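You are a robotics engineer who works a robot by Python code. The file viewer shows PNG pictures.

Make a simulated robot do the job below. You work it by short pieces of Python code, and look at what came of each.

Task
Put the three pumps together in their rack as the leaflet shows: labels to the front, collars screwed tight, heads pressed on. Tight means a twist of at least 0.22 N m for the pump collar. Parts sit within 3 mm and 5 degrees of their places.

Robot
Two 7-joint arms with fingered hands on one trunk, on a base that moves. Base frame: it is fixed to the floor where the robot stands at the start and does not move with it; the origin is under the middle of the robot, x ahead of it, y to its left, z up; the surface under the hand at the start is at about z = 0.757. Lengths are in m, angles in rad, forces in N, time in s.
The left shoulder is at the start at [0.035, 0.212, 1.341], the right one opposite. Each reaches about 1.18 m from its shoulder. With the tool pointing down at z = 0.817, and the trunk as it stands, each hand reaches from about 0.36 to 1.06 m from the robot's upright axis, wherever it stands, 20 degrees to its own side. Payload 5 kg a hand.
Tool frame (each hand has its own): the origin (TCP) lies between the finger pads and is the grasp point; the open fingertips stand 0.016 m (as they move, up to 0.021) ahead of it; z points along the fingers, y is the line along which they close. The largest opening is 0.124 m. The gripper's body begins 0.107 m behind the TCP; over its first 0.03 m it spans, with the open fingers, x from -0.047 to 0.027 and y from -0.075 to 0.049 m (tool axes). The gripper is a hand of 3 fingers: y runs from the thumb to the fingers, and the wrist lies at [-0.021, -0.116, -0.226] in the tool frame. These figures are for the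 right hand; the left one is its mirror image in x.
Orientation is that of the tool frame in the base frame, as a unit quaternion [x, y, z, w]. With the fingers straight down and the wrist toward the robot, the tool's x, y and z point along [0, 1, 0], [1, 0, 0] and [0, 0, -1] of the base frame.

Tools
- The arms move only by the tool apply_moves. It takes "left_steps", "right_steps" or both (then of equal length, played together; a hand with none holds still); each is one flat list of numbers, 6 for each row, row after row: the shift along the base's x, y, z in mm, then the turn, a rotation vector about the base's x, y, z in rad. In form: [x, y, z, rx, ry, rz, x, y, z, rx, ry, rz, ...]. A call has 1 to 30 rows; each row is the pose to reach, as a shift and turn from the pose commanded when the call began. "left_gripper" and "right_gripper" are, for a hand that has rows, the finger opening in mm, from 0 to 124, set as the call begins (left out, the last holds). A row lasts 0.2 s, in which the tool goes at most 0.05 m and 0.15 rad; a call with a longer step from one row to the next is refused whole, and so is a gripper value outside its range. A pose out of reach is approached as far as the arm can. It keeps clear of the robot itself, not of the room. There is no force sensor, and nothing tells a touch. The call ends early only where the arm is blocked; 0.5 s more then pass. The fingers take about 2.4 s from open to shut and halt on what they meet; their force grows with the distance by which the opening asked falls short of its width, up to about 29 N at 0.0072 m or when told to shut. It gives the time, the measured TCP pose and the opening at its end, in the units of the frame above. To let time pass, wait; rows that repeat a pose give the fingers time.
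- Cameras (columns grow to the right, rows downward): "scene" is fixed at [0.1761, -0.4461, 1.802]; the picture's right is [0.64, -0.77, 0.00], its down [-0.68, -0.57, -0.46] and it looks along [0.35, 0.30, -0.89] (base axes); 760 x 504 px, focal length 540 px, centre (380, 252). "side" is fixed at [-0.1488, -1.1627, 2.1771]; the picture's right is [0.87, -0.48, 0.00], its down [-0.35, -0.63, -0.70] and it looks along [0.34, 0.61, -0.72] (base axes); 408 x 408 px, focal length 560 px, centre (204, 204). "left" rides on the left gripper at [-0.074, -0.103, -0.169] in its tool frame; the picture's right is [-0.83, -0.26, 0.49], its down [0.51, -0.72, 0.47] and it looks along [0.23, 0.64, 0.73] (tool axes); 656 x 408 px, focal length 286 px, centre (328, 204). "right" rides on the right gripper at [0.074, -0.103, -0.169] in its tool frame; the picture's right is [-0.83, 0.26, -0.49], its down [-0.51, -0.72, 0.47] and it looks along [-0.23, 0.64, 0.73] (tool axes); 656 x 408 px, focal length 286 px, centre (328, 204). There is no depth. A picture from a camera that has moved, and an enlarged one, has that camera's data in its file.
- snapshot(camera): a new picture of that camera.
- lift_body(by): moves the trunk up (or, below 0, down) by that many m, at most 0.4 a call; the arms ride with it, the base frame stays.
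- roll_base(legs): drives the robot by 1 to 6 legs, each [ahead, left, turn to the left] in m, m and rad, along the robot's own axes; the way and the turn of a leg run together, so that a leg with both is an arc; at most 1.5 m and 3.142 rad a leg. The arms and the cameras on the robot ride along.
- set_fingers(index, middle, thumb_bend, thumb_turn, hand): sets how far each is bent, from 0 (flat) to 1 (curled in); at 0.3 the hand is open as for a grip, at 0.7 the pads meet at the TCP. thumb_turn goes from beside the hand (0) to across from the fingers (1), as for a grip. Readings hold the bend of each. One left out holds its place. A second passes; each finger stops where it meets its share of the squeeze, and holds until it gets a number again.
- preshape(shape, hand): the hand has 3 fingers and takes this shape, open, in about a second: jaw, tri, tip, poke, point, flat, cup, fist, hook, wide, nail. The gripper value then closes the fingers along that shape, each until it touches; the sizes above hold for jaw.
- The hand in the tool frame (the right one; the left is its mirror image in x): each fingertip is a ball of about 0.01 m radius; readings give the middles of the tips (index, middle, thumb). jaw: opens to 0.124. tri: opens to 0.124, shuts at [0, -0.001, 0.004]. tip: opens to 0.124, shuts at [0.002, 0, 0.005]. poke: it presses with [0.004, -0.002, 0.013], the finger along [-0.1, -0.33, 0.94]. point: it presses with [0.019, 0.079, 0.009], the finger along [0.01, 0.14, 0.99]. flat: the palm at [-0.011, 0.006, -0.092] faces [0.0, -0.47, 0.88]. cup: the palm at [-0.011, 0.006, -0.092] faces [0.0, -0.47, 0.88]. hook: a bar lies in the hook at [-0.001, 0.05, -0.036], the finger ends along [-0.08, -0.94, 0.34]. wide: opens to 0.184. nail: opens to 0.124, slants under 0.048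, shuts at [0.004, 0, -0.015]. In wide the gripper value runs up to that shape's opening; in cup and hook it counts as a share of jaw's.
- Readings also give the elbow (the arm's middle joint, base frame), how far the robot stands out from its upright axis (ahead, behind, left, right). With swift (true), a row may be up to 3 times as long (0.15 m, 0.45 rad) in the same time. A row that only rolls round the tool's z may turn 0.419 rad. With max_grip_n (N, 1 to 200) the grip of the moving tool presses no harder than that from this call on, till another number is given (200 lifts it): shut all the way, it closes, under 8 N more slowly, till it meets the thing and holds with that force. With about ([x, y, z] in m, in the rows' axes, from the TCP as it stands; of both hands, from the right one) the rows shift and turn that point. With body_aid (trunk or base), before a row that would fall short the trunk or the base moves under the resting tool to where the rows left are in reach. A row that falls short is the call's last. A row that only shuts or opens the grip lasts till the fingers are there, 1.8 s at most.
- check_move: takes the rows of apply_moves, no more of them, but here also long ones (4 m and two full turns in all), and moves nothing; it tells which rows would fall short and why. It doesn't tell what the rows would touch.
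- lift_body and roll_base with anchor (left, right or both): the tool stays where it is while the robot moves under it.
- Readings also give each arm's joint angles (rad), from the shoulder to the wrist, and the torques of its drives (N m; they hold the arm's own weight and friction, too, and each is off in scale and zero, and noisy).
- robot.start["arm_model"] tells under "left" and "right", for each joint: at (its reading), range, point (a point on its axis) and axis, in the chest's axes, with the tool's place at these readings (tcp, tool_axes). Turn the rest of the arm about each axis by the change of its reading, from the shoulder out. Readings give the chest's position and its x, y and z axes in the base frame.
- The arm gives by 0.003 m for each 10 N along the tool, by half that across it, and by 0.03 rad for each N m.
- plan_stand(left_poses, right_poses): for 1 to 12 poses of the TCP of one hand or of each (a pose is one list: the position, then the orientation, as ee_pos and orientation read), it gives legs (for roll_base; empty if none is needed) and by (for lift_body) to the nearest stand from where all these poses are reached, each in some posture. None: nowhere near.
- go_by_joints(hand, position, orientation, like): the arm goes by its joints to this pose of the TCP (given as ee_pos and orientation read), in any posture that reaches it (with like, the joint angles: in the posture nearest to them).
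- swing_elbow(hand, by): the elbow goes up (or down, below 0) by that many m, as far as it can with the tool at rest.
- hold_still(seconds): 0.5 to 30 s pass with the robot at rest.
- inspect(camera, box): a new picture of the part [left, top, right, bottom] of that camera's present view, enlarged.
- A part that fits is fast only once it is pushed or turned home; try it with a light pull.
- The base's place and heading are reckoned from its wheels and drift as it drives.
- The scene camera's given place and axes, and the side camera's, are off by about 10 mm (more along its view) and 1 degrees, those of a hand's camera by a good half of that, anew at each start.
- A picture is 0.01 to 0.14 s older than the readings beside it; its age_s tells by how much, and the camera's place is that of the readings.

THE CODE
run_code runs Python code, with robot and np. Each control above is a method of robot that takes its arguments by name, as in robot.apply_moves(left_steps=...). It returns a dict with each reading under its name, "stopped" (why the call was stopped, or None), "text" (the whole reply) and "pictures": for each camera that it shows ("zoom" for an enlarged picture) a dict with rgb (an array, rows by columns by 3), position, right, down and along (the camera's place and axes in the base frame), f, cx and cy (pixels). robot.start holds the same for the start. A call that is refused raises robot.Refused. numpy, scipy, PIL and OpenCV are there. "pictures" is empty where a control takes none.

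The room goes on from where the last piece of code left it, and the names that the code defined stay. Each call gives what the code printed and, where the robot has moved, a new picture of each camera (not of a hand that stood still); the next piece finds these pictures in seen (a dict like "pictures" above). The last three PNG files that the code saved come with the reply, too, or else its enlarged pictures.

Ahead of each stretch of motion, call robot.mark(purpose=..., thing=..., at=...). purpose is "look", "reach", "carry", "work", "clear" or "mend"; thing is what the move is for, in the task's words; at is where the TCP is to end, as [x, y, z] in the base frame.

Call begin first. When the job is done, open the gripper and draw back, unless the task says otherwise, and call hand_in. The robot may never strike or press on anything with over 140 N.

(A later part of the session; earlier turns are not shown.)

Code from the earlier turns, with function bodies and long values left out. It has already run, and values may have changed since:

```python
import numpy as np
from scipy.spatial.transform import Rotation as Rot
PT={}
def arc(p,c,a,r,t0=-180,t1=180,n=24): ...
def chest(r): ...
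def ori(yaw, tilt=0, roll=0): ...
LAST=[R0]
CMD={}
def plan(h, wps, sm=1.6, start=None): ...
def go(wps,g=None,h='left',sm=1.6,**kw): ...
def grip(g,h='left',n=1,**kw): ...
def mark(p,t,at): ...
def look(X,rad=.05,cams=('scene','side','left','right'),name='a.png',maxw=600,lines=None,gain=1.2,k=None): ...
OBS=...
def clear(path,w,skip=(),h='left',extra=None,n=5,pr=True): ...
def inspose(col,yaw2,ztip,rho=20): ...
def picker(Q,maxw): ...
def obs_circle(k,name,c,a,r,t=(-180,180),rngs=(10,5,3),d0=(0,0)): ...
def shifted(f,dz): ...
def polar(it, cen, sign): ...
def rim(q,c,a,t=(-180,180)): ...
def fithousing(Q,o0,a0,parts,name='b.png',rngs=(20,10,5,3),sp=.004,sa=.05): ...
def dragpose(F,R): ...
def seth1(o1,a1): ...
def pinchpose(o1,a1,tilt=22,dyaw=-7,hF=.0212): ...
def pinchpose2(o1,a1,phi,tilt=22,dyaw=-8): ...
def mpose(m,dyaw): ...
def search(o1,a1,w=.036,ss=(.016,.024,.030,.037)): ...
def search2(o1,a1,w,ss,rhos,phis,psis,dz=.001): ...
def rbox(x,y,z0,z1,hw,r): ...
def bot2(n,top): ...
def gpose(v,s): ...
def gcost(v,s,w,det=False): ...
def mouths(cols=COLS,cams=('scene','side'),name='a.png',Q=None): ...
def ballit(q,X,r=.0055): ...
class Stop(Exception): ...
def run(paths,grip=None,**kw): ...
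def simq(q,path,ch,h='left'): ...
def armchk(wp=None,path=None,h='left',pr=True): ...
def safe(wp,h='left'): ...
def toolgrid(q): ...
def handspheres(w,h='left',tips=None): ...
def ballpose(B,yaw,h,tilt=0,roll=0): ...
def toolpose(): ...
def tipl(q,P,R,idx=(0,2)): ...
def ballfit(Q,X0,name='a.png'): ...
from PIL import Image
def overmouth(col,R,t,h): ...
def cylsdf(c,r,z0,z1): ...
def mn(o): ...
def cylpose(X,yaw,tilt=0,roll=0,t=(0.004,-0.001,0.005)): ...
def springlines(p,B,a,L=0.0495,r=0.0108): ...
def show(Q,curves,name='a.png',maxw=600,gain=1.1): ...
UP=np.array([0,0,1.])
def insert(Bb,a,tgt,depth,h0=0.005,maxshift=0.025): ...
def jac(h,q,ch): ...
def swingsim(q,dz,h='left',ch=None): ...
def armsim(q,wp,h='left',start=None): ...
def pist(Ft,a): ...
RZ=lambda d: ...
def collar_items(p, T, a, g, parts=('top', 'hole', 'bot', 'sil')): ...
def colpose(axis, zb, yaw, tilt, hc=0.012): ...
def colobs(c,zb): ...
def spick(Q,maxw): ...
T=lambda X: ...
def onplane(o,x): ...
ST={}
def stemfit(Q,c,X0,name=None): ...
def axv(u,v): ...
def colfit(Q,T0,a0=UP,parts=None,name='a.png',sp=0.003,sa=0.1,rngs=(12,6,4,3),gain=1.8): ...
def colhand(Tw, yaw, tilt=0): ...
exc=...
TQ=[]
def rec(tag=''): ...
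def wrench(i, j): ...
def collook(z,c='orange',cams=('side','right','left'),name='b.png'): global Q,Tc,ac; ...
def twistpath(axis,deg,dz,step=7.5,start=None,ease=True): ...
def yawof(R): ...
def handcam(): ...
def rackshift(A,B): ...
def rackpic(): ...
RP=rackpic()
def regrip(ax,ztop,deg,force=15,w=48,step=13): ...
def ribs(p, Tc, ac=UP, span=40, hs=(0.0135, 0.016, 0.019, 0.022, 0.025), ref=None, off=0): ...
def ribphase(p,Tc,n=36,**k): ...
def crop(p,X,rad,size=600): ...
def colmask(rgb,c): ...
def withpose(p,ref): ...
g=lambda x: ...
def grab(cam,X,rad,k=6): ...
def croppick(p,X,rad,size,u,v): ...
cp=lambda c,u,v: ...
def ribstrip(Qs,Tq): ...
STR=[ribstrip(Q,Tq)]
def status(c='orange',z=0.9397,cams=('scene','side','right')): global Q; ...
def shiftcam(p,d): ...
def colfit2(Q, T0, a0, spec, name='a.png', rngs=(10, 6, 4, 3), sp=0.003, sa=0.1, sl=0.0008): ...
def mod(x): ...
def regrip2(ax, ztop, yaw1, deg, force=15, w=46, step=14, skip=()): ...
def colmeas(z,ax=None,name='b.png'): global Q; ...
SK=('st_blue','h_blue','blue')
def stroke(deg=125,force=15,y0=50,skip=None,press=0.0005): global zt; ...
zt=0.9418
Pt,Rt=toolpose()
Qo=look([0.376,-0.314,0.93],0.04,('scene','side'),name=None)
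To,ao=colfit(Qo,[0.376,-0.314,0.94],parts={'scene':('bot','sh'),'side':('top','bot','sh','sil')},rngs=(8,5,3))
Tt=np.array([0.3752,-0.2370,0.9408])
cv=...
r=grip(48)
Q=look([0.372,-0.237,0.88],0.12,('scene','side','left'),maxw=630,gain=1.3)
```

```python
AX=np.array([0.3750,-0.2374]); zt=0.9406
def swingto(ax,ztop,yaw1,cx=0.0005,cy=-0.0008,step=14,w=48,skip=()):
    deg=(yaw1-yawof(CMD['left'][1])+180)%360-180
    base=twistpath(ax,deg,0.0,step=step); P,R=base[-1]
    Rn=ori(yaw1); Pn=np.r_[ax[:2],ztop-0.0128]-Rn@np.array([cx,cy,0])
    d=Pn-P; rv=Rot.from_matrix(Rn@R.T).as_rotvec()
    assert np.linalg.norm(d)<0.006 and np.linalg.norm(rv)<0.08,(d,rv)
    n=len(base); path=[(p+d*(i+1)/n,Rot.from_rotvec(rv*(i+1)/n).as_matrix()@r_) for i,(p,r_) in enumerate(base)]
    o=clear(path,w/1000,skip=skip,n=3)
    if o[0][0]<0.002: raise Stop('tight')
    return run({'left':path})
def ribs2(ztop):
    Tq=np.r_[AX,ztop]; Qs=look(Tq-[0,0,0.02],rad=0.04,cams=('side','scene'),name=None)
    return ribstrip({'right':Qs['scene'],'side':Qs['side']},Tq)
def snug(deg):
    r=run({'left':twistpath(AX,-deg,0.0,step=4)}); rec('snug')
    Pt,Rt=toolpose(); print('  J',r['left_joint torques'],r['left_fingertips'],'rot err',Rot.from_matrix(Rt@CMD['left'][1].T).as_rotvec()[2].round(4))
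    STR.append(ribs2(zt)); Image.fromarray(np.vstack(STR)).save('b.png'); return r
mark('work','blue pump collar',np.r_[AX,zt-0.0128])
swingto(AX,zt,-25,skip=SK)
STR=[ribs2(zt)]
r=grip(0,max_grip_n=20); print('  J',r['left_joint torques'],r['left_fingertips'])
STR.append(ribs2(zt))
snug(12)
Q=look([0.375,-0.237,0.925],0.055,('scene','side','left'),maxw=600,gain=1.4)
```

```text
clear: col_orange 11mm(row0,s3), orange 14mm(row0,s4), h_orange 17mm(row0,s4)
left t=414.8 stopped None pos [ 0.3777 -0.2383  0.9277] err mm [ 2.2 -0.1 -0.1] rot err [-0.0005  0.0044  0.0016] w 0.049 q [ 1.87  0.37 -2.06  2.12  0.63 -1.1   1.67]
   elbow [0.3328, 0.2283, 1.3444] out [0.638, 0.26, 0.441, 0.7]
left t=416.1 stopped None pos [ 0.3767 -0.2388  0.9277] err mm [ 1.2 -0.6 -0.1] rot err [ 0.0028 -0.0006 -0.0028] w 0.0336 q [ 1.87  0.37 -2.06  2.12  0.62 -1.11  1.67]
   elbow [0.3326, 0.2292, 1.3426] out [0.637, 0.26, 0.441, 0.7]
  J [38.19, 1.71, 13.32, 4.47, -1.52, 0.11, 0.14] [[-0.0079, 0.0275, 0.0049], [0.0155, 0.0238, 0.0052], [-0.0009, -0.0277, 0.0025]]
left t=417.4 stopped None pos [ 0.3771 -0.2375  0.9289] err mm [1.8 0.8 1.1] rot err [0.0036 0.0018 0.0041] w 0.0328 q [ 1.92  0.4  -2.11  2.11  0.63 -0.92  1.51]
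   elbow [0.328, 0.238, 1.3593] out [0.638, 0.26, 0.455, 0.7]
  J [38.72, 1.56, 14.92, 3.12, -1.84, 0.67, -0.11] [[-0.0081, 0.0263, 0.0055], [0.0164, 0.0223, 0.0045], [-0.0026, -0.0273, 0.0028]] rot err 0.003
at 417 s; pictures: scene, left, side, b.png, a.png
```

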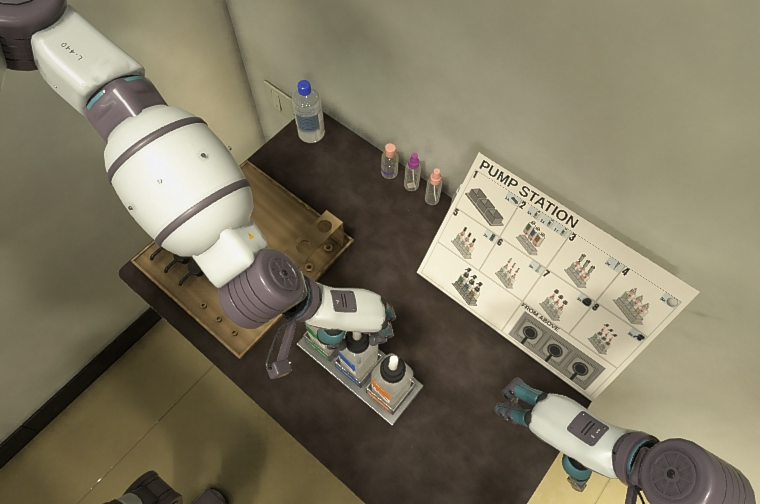

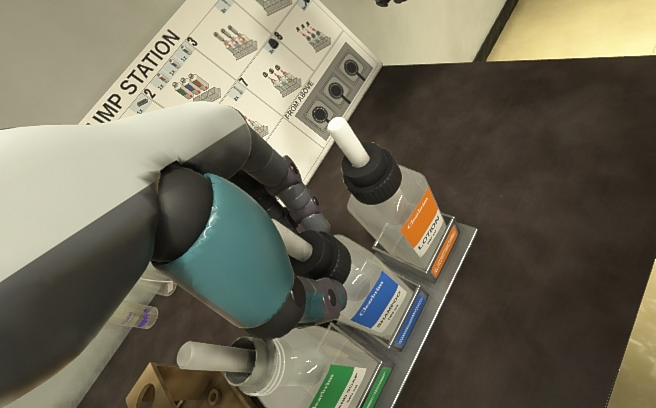

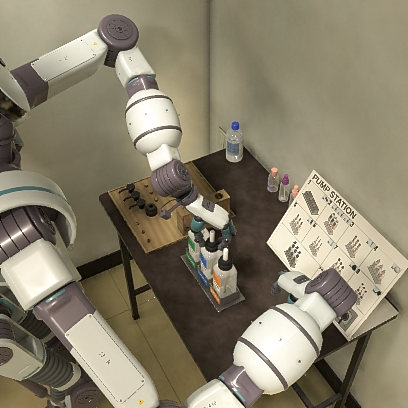

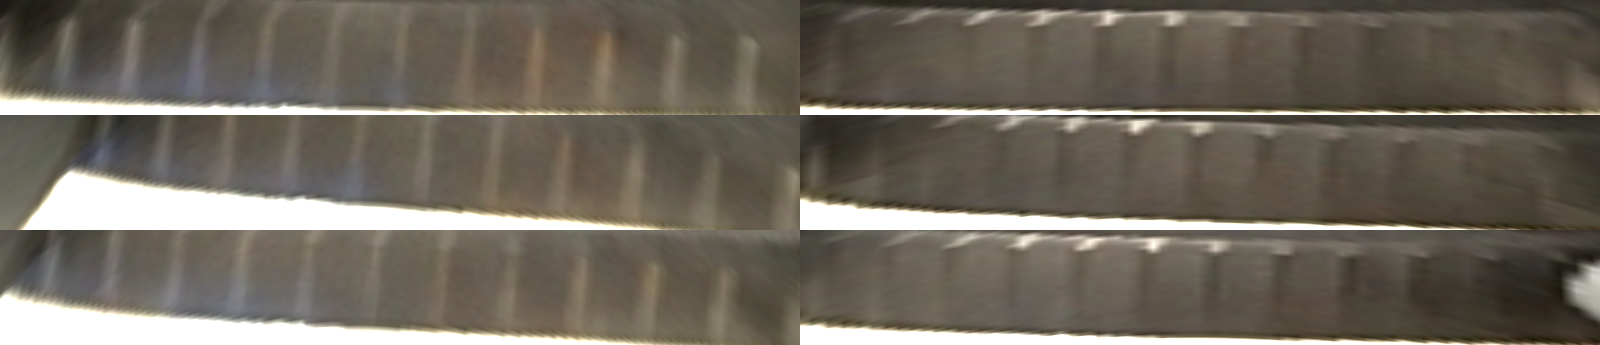

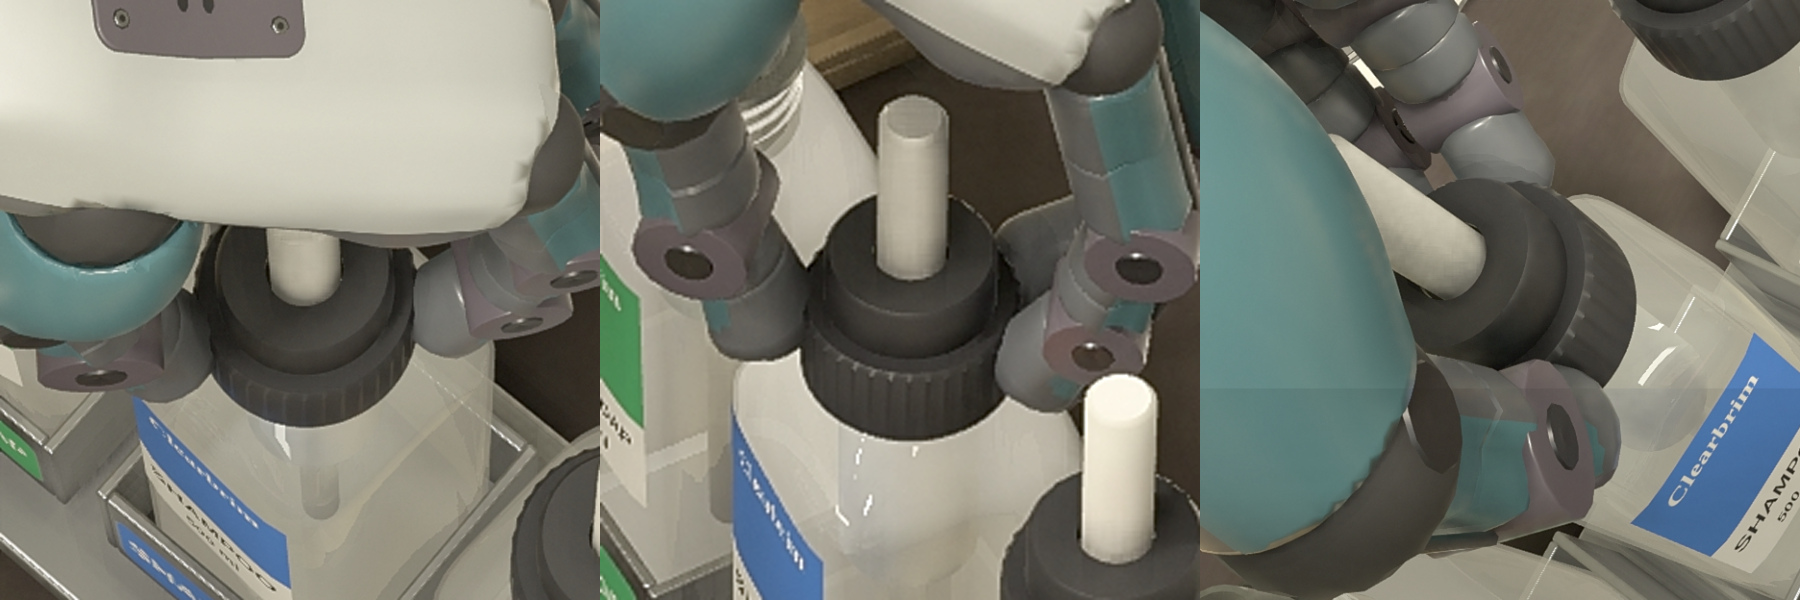

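```python
snug(8)
Q=look([0.375,-0.237,0.925],0.055,('scene','side','left'),maxw=600,gain=1.4)
```

```text
left t=418.1 stopped None pos [ 0.3768 -0.2375  0.9286] err mm [1.6 0.8 0.8] rot err [0.0063 0.0004 0.0076] w 0.0328 q [ 1.94  0.4  -2.13  2.09  0.65 -0.8   1.38]
   elbow [0.3272, 0.2441, 1.3711] out [0.637, 0.26, 0.46, 0.7]
  J [37.23, 0.98, 15.18, 3.95, -1.49, 0.98, -0.17] [[-0.0081, 0.0263, 0.0055], [0.0164, 0.0223, 0.0045], [-0.0026, -0.0273, 0.0028]] rot err 0.0041
at 418 s; pictures: scene, left, side, b.png, a.png
```

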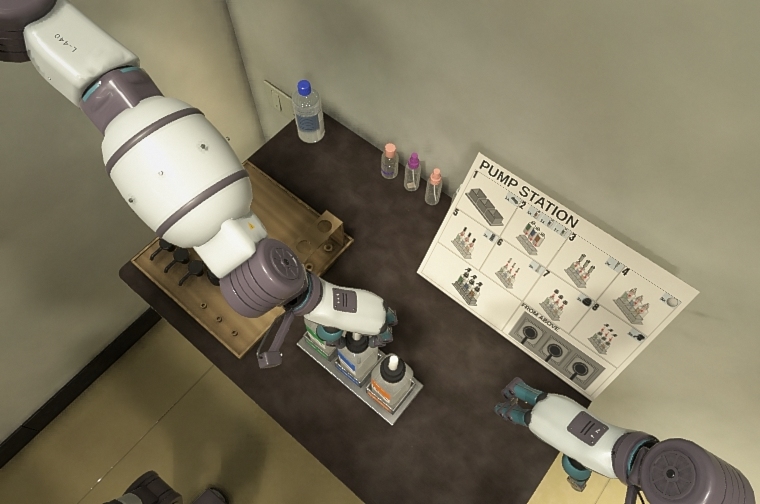

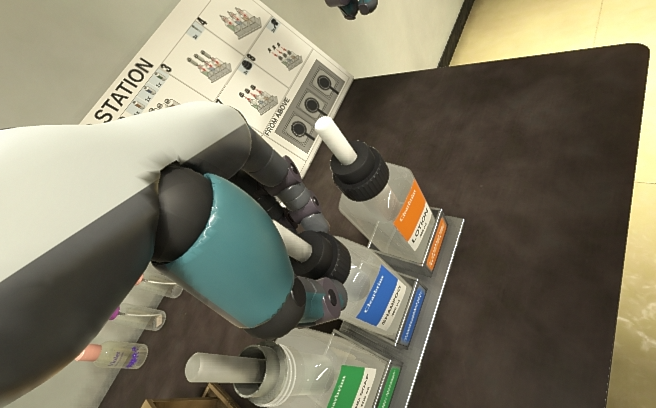

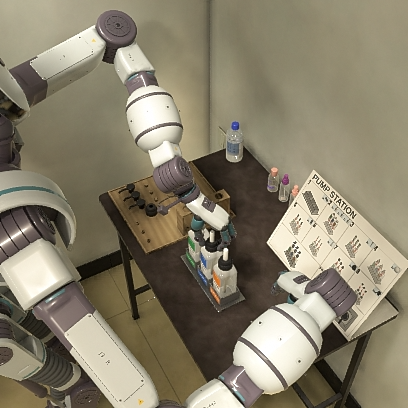

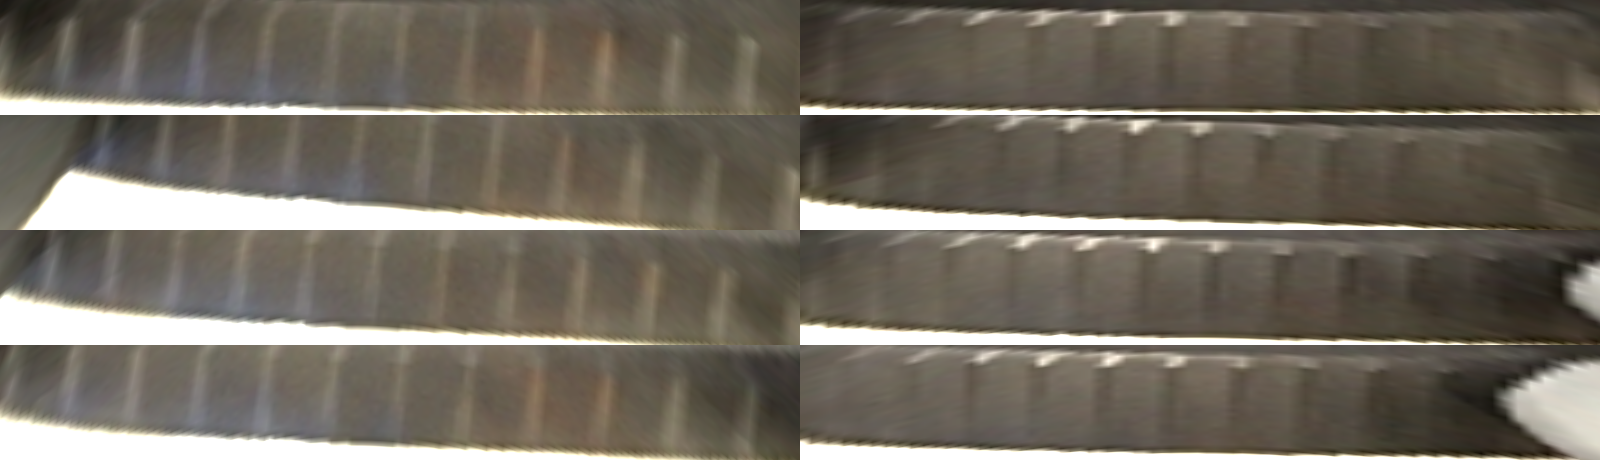

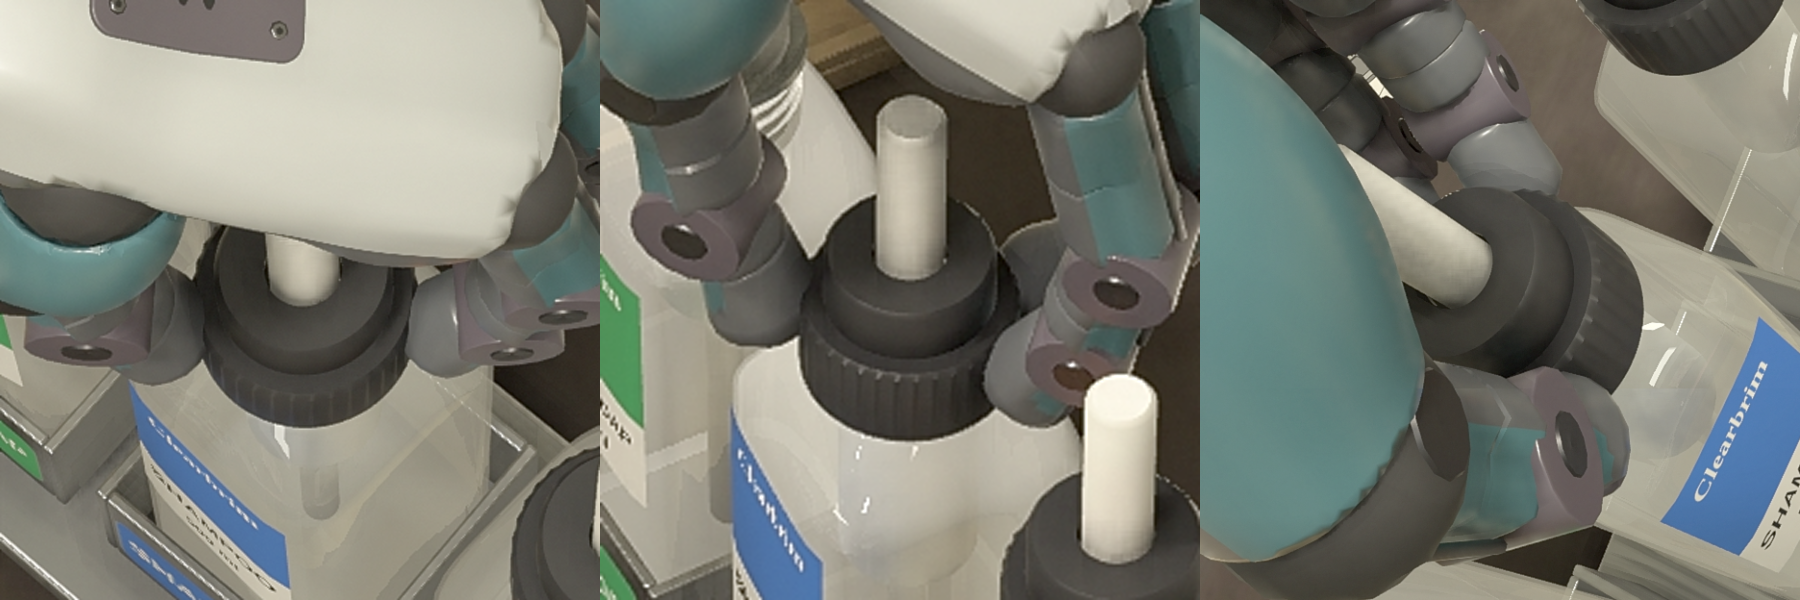

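```python
snug(10)
Q=look([0.375,-0.237,0.925],0.055,('scene','side','left'),maxw=600,gain=1.4)
```

```text
left t=419.2 stopped None pos [ 0.3766 -0.2372  0.9288] err mm [1.6 1.1 1. ] rot err [ 0.0069 -0.002   0.0194] w 0.0322 q [ 1.98  0.4  -2.18  2.07  0.69 -0.65  1.24]
   elbow [0.3284, 0.2443, 1.3894] out [0.637, 0.26, 0.46, 0.7]
  J [39.6, -0.08, 16.14, 3.72, -1.46, 1.43, -0.37] [[-0.0081, 0.0263, 0.0055], [0.0164, 0.0223, 0.0045], [-0.0026, -0.0273, 0.0028]] rot err 0.0123
at 419 s; pictures: scene, left, side, b.png, a.png
```

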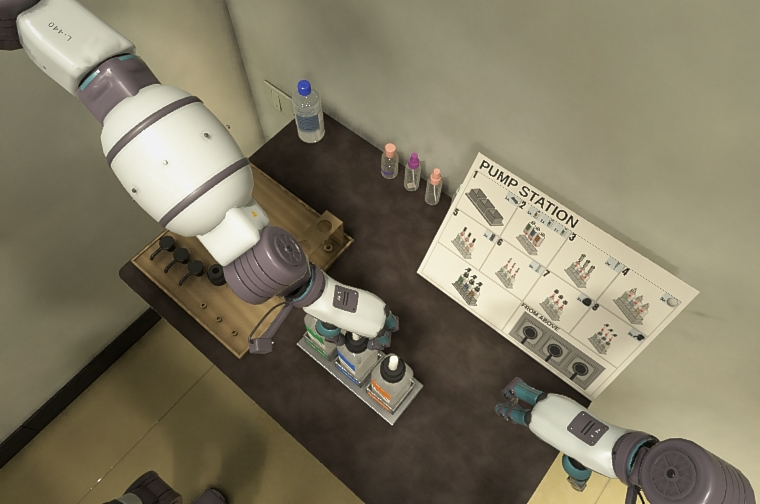

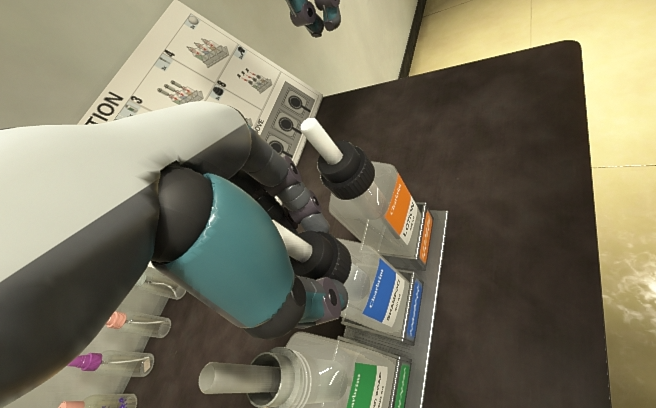

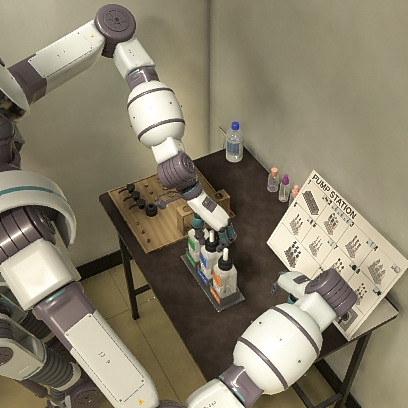

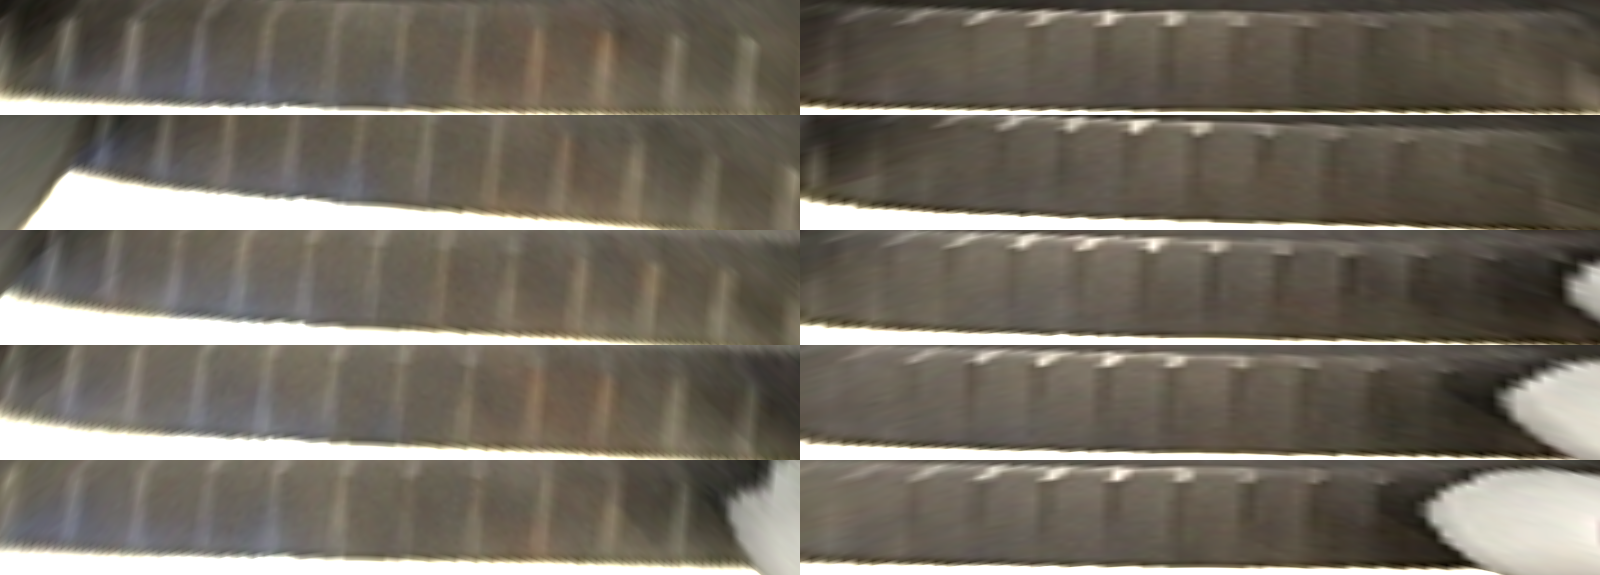

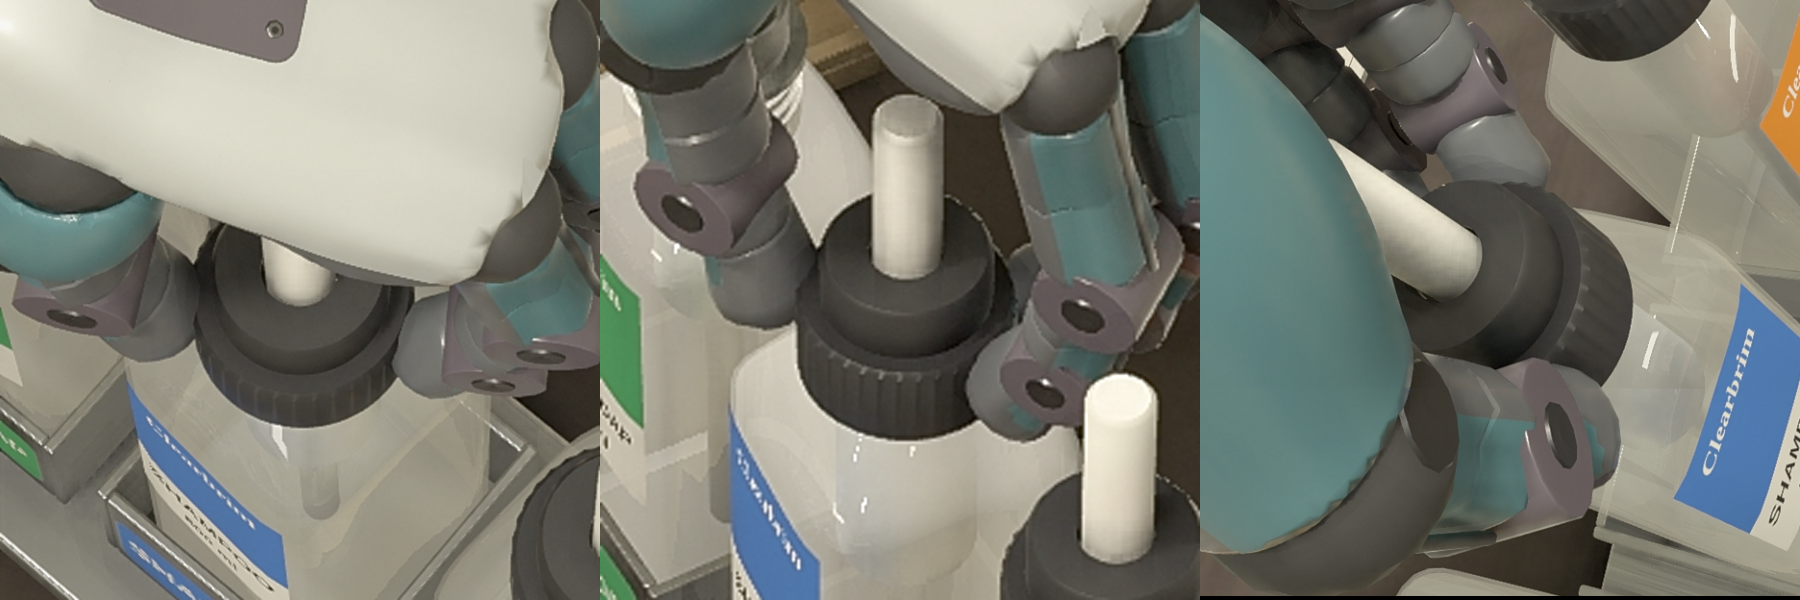

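```python
snug(8)
Q=look([0.375,-0.237,0.925],0.055,('scene','side','left'),maxw=600,gain=1.4)
mark('clear','blue pump collar',CMD['left'][0]+[0,0,0.08])
r=grip(46); rec('open'); print(r['left_joint torques'])
def wrench2(i,j,ax,z):
    # wrench that the hand put on the collar: torques at i (loaded) less j (free), about the collar's axis
    q=TQ[i][1]; J,P,R,_=jac('left',q,TQ[i][3]); d=TQ[i][2]-TQ[j][2]
    sg=np.array([1.2,1.2,1.2,1.0,0.2,0.2,0.12]); pr=np.array([10,10,10,.3,.3,2.])
    A=np.vstack([J.T/sg[:,None],np.diag(1/pr)]); b=np.r_[d/sg,np.zeros(6)]
    w=np.linalg.lstsq(A,b,rcond=None)[0]; C=np.linalg.inv(A.T@A)
    return w.round(2),np.sqrt(np.diag(C)).round(2)
print(wrench2(-2,-1,AX,zt))
```

```text
left t=420.1 stopped None pos [ 0.3763 -0.2367  0.9267] err mm [ 1.4  1.6 -1.1] rot err [0.0015 0.0024 0.0216] w 0.0322 q [ 2.04  0.38 -2.24  2.04  0.74 -0.5   1.12]
   elbow [0.3237, 0.2341, 1.4102] out [0.638, 0.26, 0.452, 0.7]
  J [38.94, -0.66, 14.53, 3.36, -1.06, 1.69, -0.36] [[-0.0088, 0.0257, 0.0053], [0.0164, 0.0223, 0.0045], [-0.0026, -0.0273, 0.0028]] rot err 0.0142
left t=421.3 stopped None pos [ 0.3754 -0.2388  0.9277] err mm [ 0.5 -0.5 -0.1] rot err [0.0019 0.0005 0.0032] w 0.0477 q [ 2.04  0.37 -2.26  2.04  0.75 -0.48  1.1 ]
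   elbow [0.3267, 0.2302, 1.4153] out [0.638, 0.26, 0.448, 0.7]
[39.39, 0.78, 12.69, 2.34, -0.54, 0.77, 0.08]
(array([-0.2 , -2.77,  0.11, -0.03, -0.03, -0.68]), array([1.42, 1.94, 2.26, 0.27, 0.27, 0.2 ]))
at 421 s; pictures: scene, left, side, b.png, a.png
```

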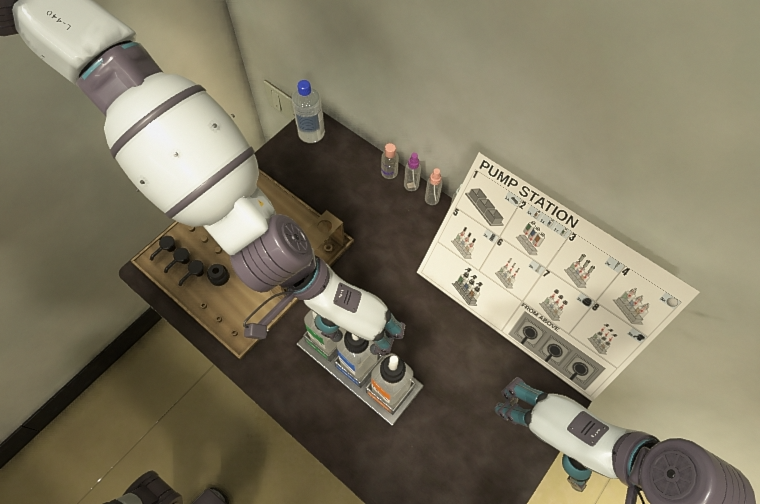

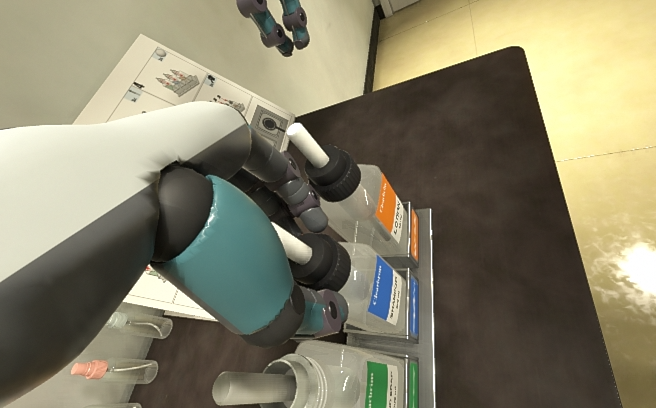

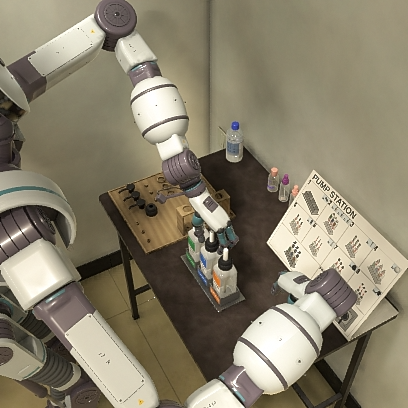

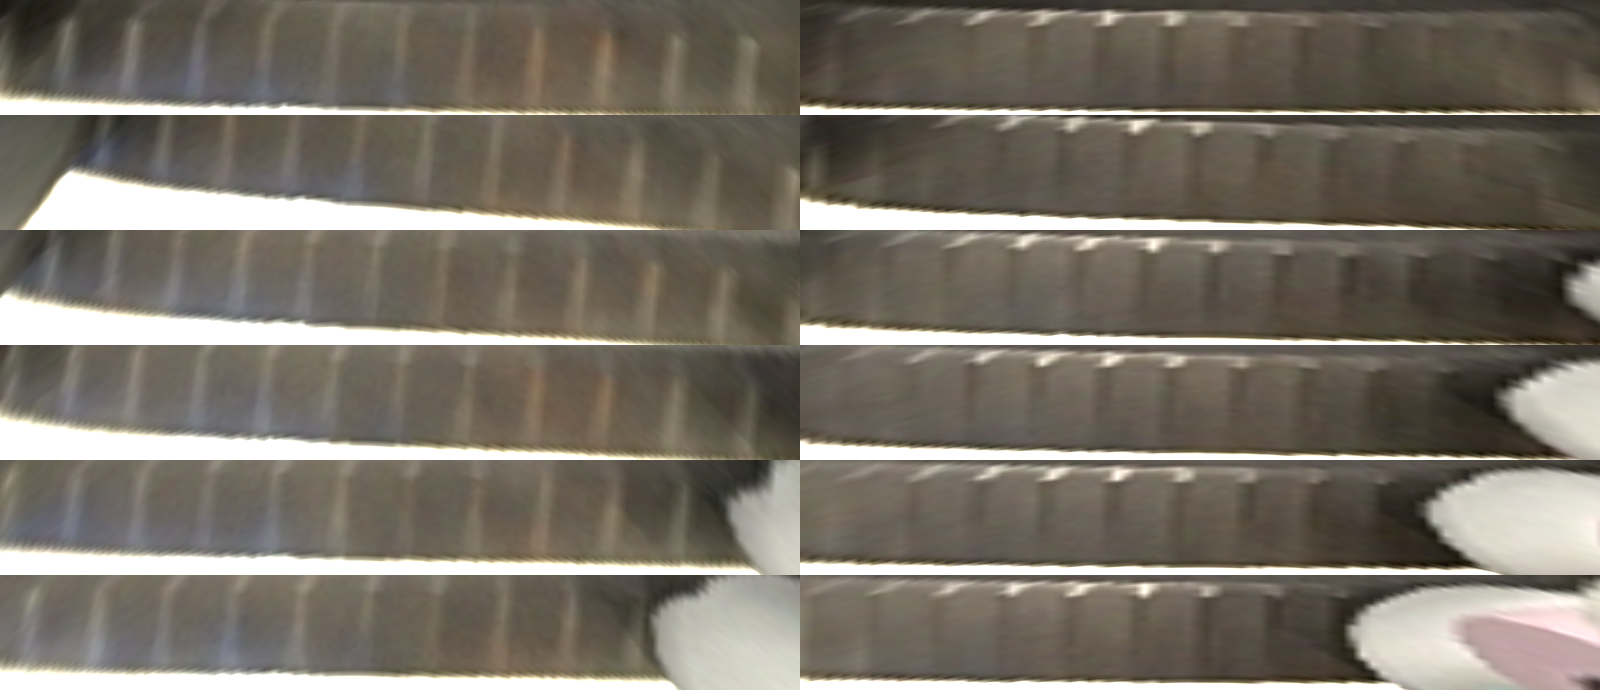

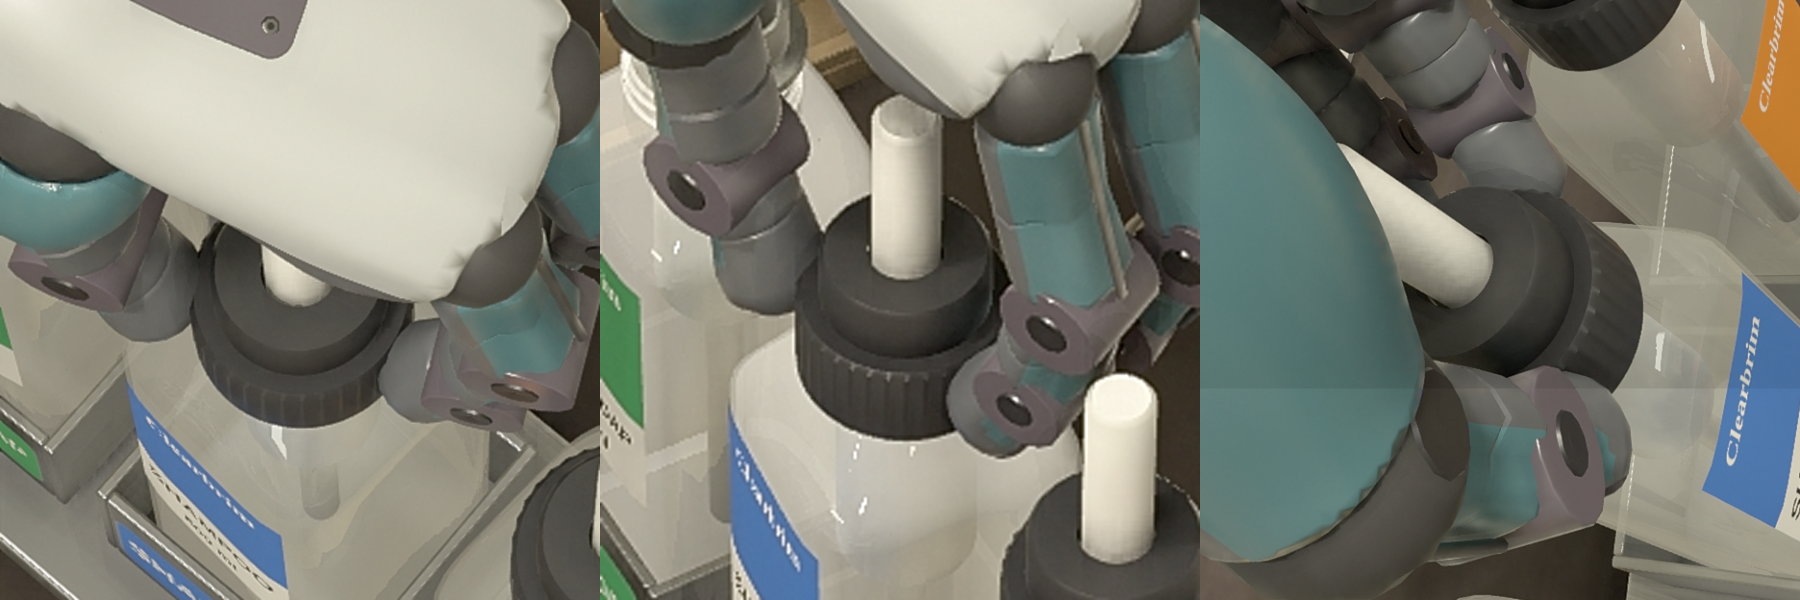

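```python
OBS['col_blue']=colobs(np.array([0.375,-0.2375,0]),0.909)
ch=chest(LAST[0]); q=np.array(LAST[0]['left_joint angles']); P0=CMD['left'][0]
for yaw in (0,10,20,40):
    Pg,Rg=colpose(PT['c1'],0.7644,yaw,0,0.0145)
    wp=[(np.r_[P0[:2],1.01],None,0.025),([0.36,-0.15,1.03],ori(-30)),([0.335,0.08,0.96],Rg),(Pg+[0,0,0.09],Rg),(Pg,Rg,0.03)]
    print(yaw); o=armsim(q,wp)
    clear(plan('left',wp),0.05,skip=('tray','table','c1'))
for dz in (-0.2,-0.4,-0.5):
    q2,E=swingsim(q,dz,ch=ch); print(dz,q2.round(2),E.round(2))
    Pg,Rg=colpose(PT['c1'],0.7644,5,0,0.0145)
    wp=[(np.r_[P0[:2],1.01],None,0.025),([0.36,-0.15,1.03],ori(-30)),([0.335,0.08,0.96],Rg),(Pg+[0,0,0.09],Rg),(Pg,Rg,0.03)]
    o=armsim(q2,wp)
```

```text
0
  ok True elbow ymax 0.488 zmin 1.291 end [0.16 0.46 1.29] q [ 1.75  0.97 -2.4   2.21  0.11 -1.03  1.95]
clear: col_blue 4mm(row0,s26), blue 5mm(row0,s26), h_blue 8mm(row0,s26), col_orange 9mm(row0,s1), orange 11mm(row0,s4)
10
  ok True elbow ymax 0.473 zmin 1.287 end [0.18 0.45 1.29] q [ 1.74  0.92 -2.4   2.22  0.18 -1.17  2.09]
clear: col_blue 4mm(row0,s26), blue 5mm(row0,s26), h_blue 8mm(row0,s26), col_orange 9mm(row0,s1), orange 11mm(row0,s4)
20
  ok True elbow ymax 0.457 zmin 1.284 end [0.2  0.43 1.28] q [ 1.73  0.87 -2.38  2.21  0.26 -1.28  2.24]
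clear: col_blue 4mm(row0,s26), blue 5mm(row0,s26), rings 7mm(row20,s14), h_blue 8mm(row0,s26), col_orange 10mm(row0,s1)
40
  ok True elbow ymax 0.425 zmin 1.276 end [0.23 0.4  1.28] q [ 1.72  0.78 -2.34  2.18  0.47 -1.47  2.51]
clear: col_blue 4mm(row0,s26), blue 5mm(row0,s26), rings 6mm(row23,s15), h_blue 8mm(row0,s26), col_orange 9mm(row0,s1)
-0.2 [ 1.54  0.57 -1.67  2.03  0.92 -0.88  0.54] [0.28 0.31 1.21]
  ok True elbow ymax 0.510 zmin 1.189 end [0.07 0.49 1.19] q [ 1.19  1.1  -1.72  2.21  0.16 -1.15  1.64]
-0.4 [ 1.04  0.48 -1.11  2.03  0.83 -1.24  0.19] [0.2  0.28 1.04]
  ok True elbow ymax 0.489 zmin 1.044 end [-0.04  0.47  1.08] q [ 0.5   1.01 -0.91  2.21  0.15 -1.21  1.24]
-0.5 [ 1.04  0.48 -1.11  2.03  0.83 -1.24  0.19] [0.2  0.28 1.04]
  ok True elbow ymax 0.489 zmin 1.044 end [-0.04  0.47  1.08] q [ 0.5   1.01 -0.91  2.21  0.15 -1.21  1.24]
at 421 s; pictures: none, as the robot has not moved
```

```python
Pg,Rg=colpose(PT['c1'],0.7644,36,0,0.0145)
wp=[(np.r_[P0[:2],1.015],None,0.025),([0.362,-0.16,1.03],ori(-25)),([0.338,0.0,0.97],ori(30)),(Pg+[0,-0.005,0.10],Rg),(Pg+[0,0,0.045],Rg,0.03)]
clear(plan('left',wp+[(Pg,Rg,0.015)]),0.05,skip=('tray','table','c1','col_blue','blue','h_blue'),n=6)
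safe(wp+[(Pg,Rg,0.015)])
path=plan('left',wp)
run({'left':path[:3]})
mark('reach','pump collar for the green bottle',Pg)
run({'left':path[3:]},{'left':50})
Q=look(np.r_[PT['c1'][:2],0.79],0.06,('scene','side','left'),maxw=630)
```

```text
clear: rings 5mm(row25,s14), col_orange 9mm(row0,s1), orange 11mm(row0,s4), st_orange 12mm(row0,s8), h_orange 13mm(row0,s4), hd3 15mm(row24,s13)
arm: ok True elbow ymax 0.422 end [0.23 0.4  1.28] forearm [('st_green', 122), ('st_blue', 147)] q [ 1.74  0.79 -2.37  2.19  0.43 -1.43  2.47]
left t=422.5 stopped None pos [ 0.3765 -0.237   0.9802] err mm [ 1.6  1.3 -0.3] rot err [0.0015 0.0024 0.0032] w 0.0476 q [ 2.18  0.37 -2.27  2.08  0.87 -0.44  1.09]
   elbow [0.3148, 0.2301, 1.4688] out [0.638, 0.26, 0.447, 0.7]
left t=427.0 stopped None pos [0.3339 0.1047 0.8282] err mm [ 0.5 -1.3  0.3] rot err [ 0.0009 -0.0027 -0.    ] w 0.0508 q [ 1.67  0.9  -2.18  2.26  0.45 -1.52  2.32]
   elbow [0.1898, 0.4376, 1.2703] out [0.637, 0.26, 0.658, 0.7]
at 427 s; pictures: scene, left, side, a.png
```

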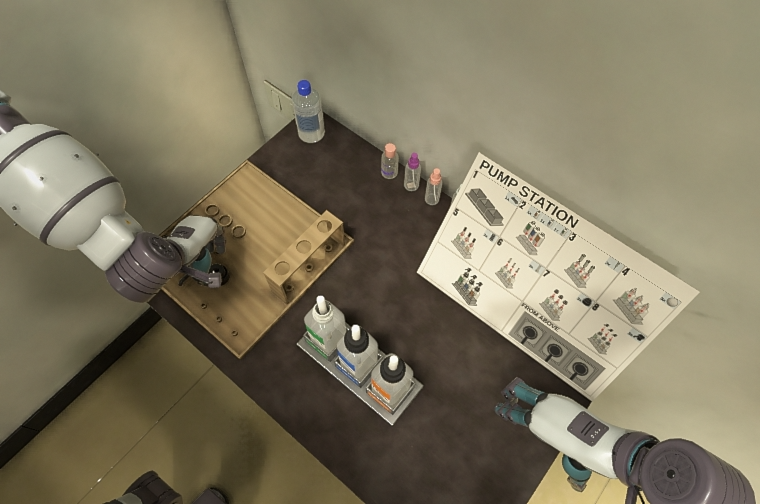

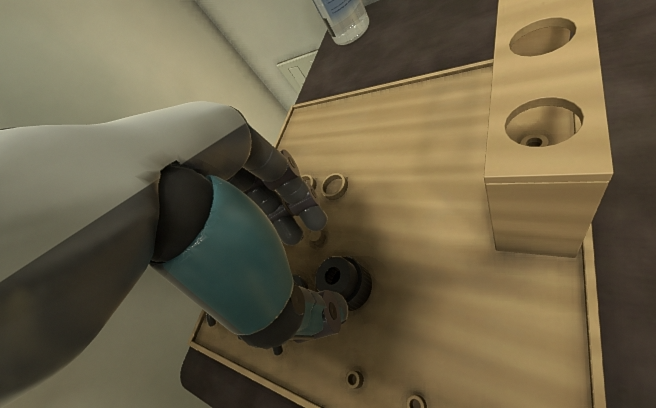

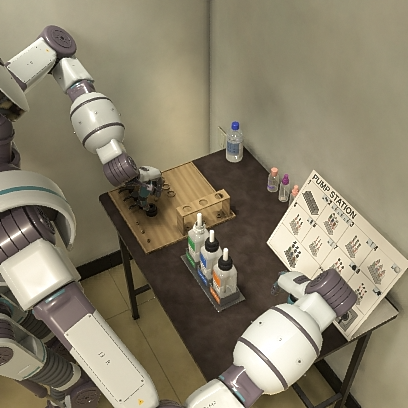

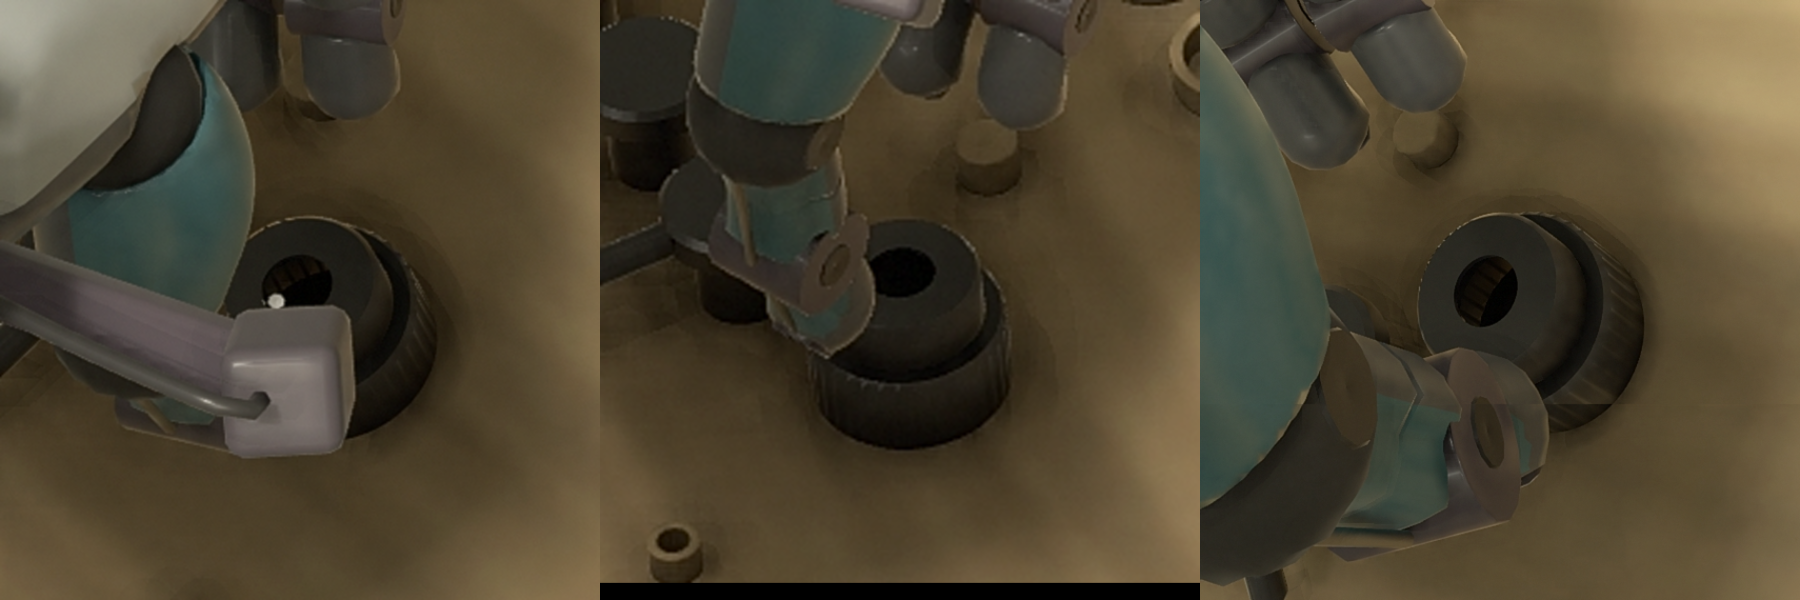

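```python
spec={'left':[('top',-80,140),('hole',-180,180),('sh',-30,90),('bot',-20,70)],'side':[('bot',-60,80),('sh',-30,100),('silk',1),('silt',1)]}
Tc,ac,dl=colfit2(Q,np.r_[PT['c1'][:2],0.7954],UP,spec,rngs=(14,10,8,5,3),sl=0.002,sa=0.003,name='b.png'); print(Tc,ac)
d=np.r_[np.clip((Tc-PT['c1'])[:2]*0.6,-0.0015,0.0015),0]
go([(Pg+d,Rg,0.015)])
r=grip(0,max_grip_n=15); print(r['left_fingertips'])
if not 0.028<r['left_gripper_width']<0.037: raise Stop('odd width')
OBS.pop('c1')
ct=np.array([0.003,0.001,-0.0125]); cat=np.array([0,0,-1.])
Ph,Rh=colhand(ST['green']+[0,0,0.041],50)
mark('carry','pump collar for the green bottle',Ph)
Pg=Pg+d
wp=[(Pg+[0,0,0.028],None,0.012),(Pg+[0,-0.03,0.09],None,0.035),([0.335,-0.02,1.0],ori(45)),([0.36,-0.11,1.035],Rh),(Ph,Rh,0.025)]
clear(plan('left',wp),0.032,extra=exc,skip=('tray','table','rim'))
safe(wp)
r=go(wp); print(r['left_fingertips'])
Q=look(ST['green']+[0,0,0.015],0.05,('side','left','right'),maxw=600,gain=1.5)
```

```text
fit: n=118/124 med=0.45px inl=0.88
left cam offset [ 0.0003  0.0001 -0.0004]
[0.3307 0.1098 0.7937] [0.0007 0.0283 0.9996]
left t=428.3 stopped None pos [0.3353 0.1068 0.7834] err mm [ 2.  -0.4  0.5] rot err [ 0.  0. -0.] w 0.0508 q [ 1.56  0.89 -2.14  2.19  0.38 -1.49  2.31]
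   elbow [0.1829, 0.4322, 1.2355] out [0.638, 0.26, 0.653, 0.7]
left t=429.6 stopped None pos [0.3352 0.1069 0.7836] err mm [ 1.9 -0.3  0.7] rot err [ 0.0009 -0.0027 -0.    ] w 0.0364 q [ 1.56  0.89 -2.14  2.19  0.38 -1.49  2.31]
   elbow [0.1829, 0.4322, 1.2355] out [0.637, 0.26, 0.654, 0.7]
[[-0.0085, 0.0257, 0.0049], [0.0166, 0.026, 0.0053], [-0.0001, -0.0289, 0.0035]]
clear: hd3 3mm(row0,s59), st_green 11mm(row14,s60), rings 13mm(row0,s15), hd2 38mm(row0,s15), st_blue 44mm(row14,s26)
arm: ok True elbow ymax 0.441 end [0.34 0.2  1.3 ] forearm [('stand', 154), ('hd3', 178)] q [ 1.76  0.32 -1.75  2.07  1.09 -1.99  2.6 ]
left t=433.1 stopped None pos [ 0.3794 -0.1628  1.007 ] err mm [ 0.9 -0.6  0.1] rot err [0.0026 0.0012 0.0021] w 0.0312 q [ 1.98  0.25 -1.96  2.06  1.25 -1.77  2.69]
   elbow [0.3467, 0.1701, 1.3983] out [0.637, 0.26, 0.382, 0.7]
[[-0.0077, 0.0245, 0.0053], [0.016, 0.0254, 0.0046], [-0.0001, -0.0284, 0.0046]]
at 433 s; pictures: scene, left, side, b.png, a.png
```

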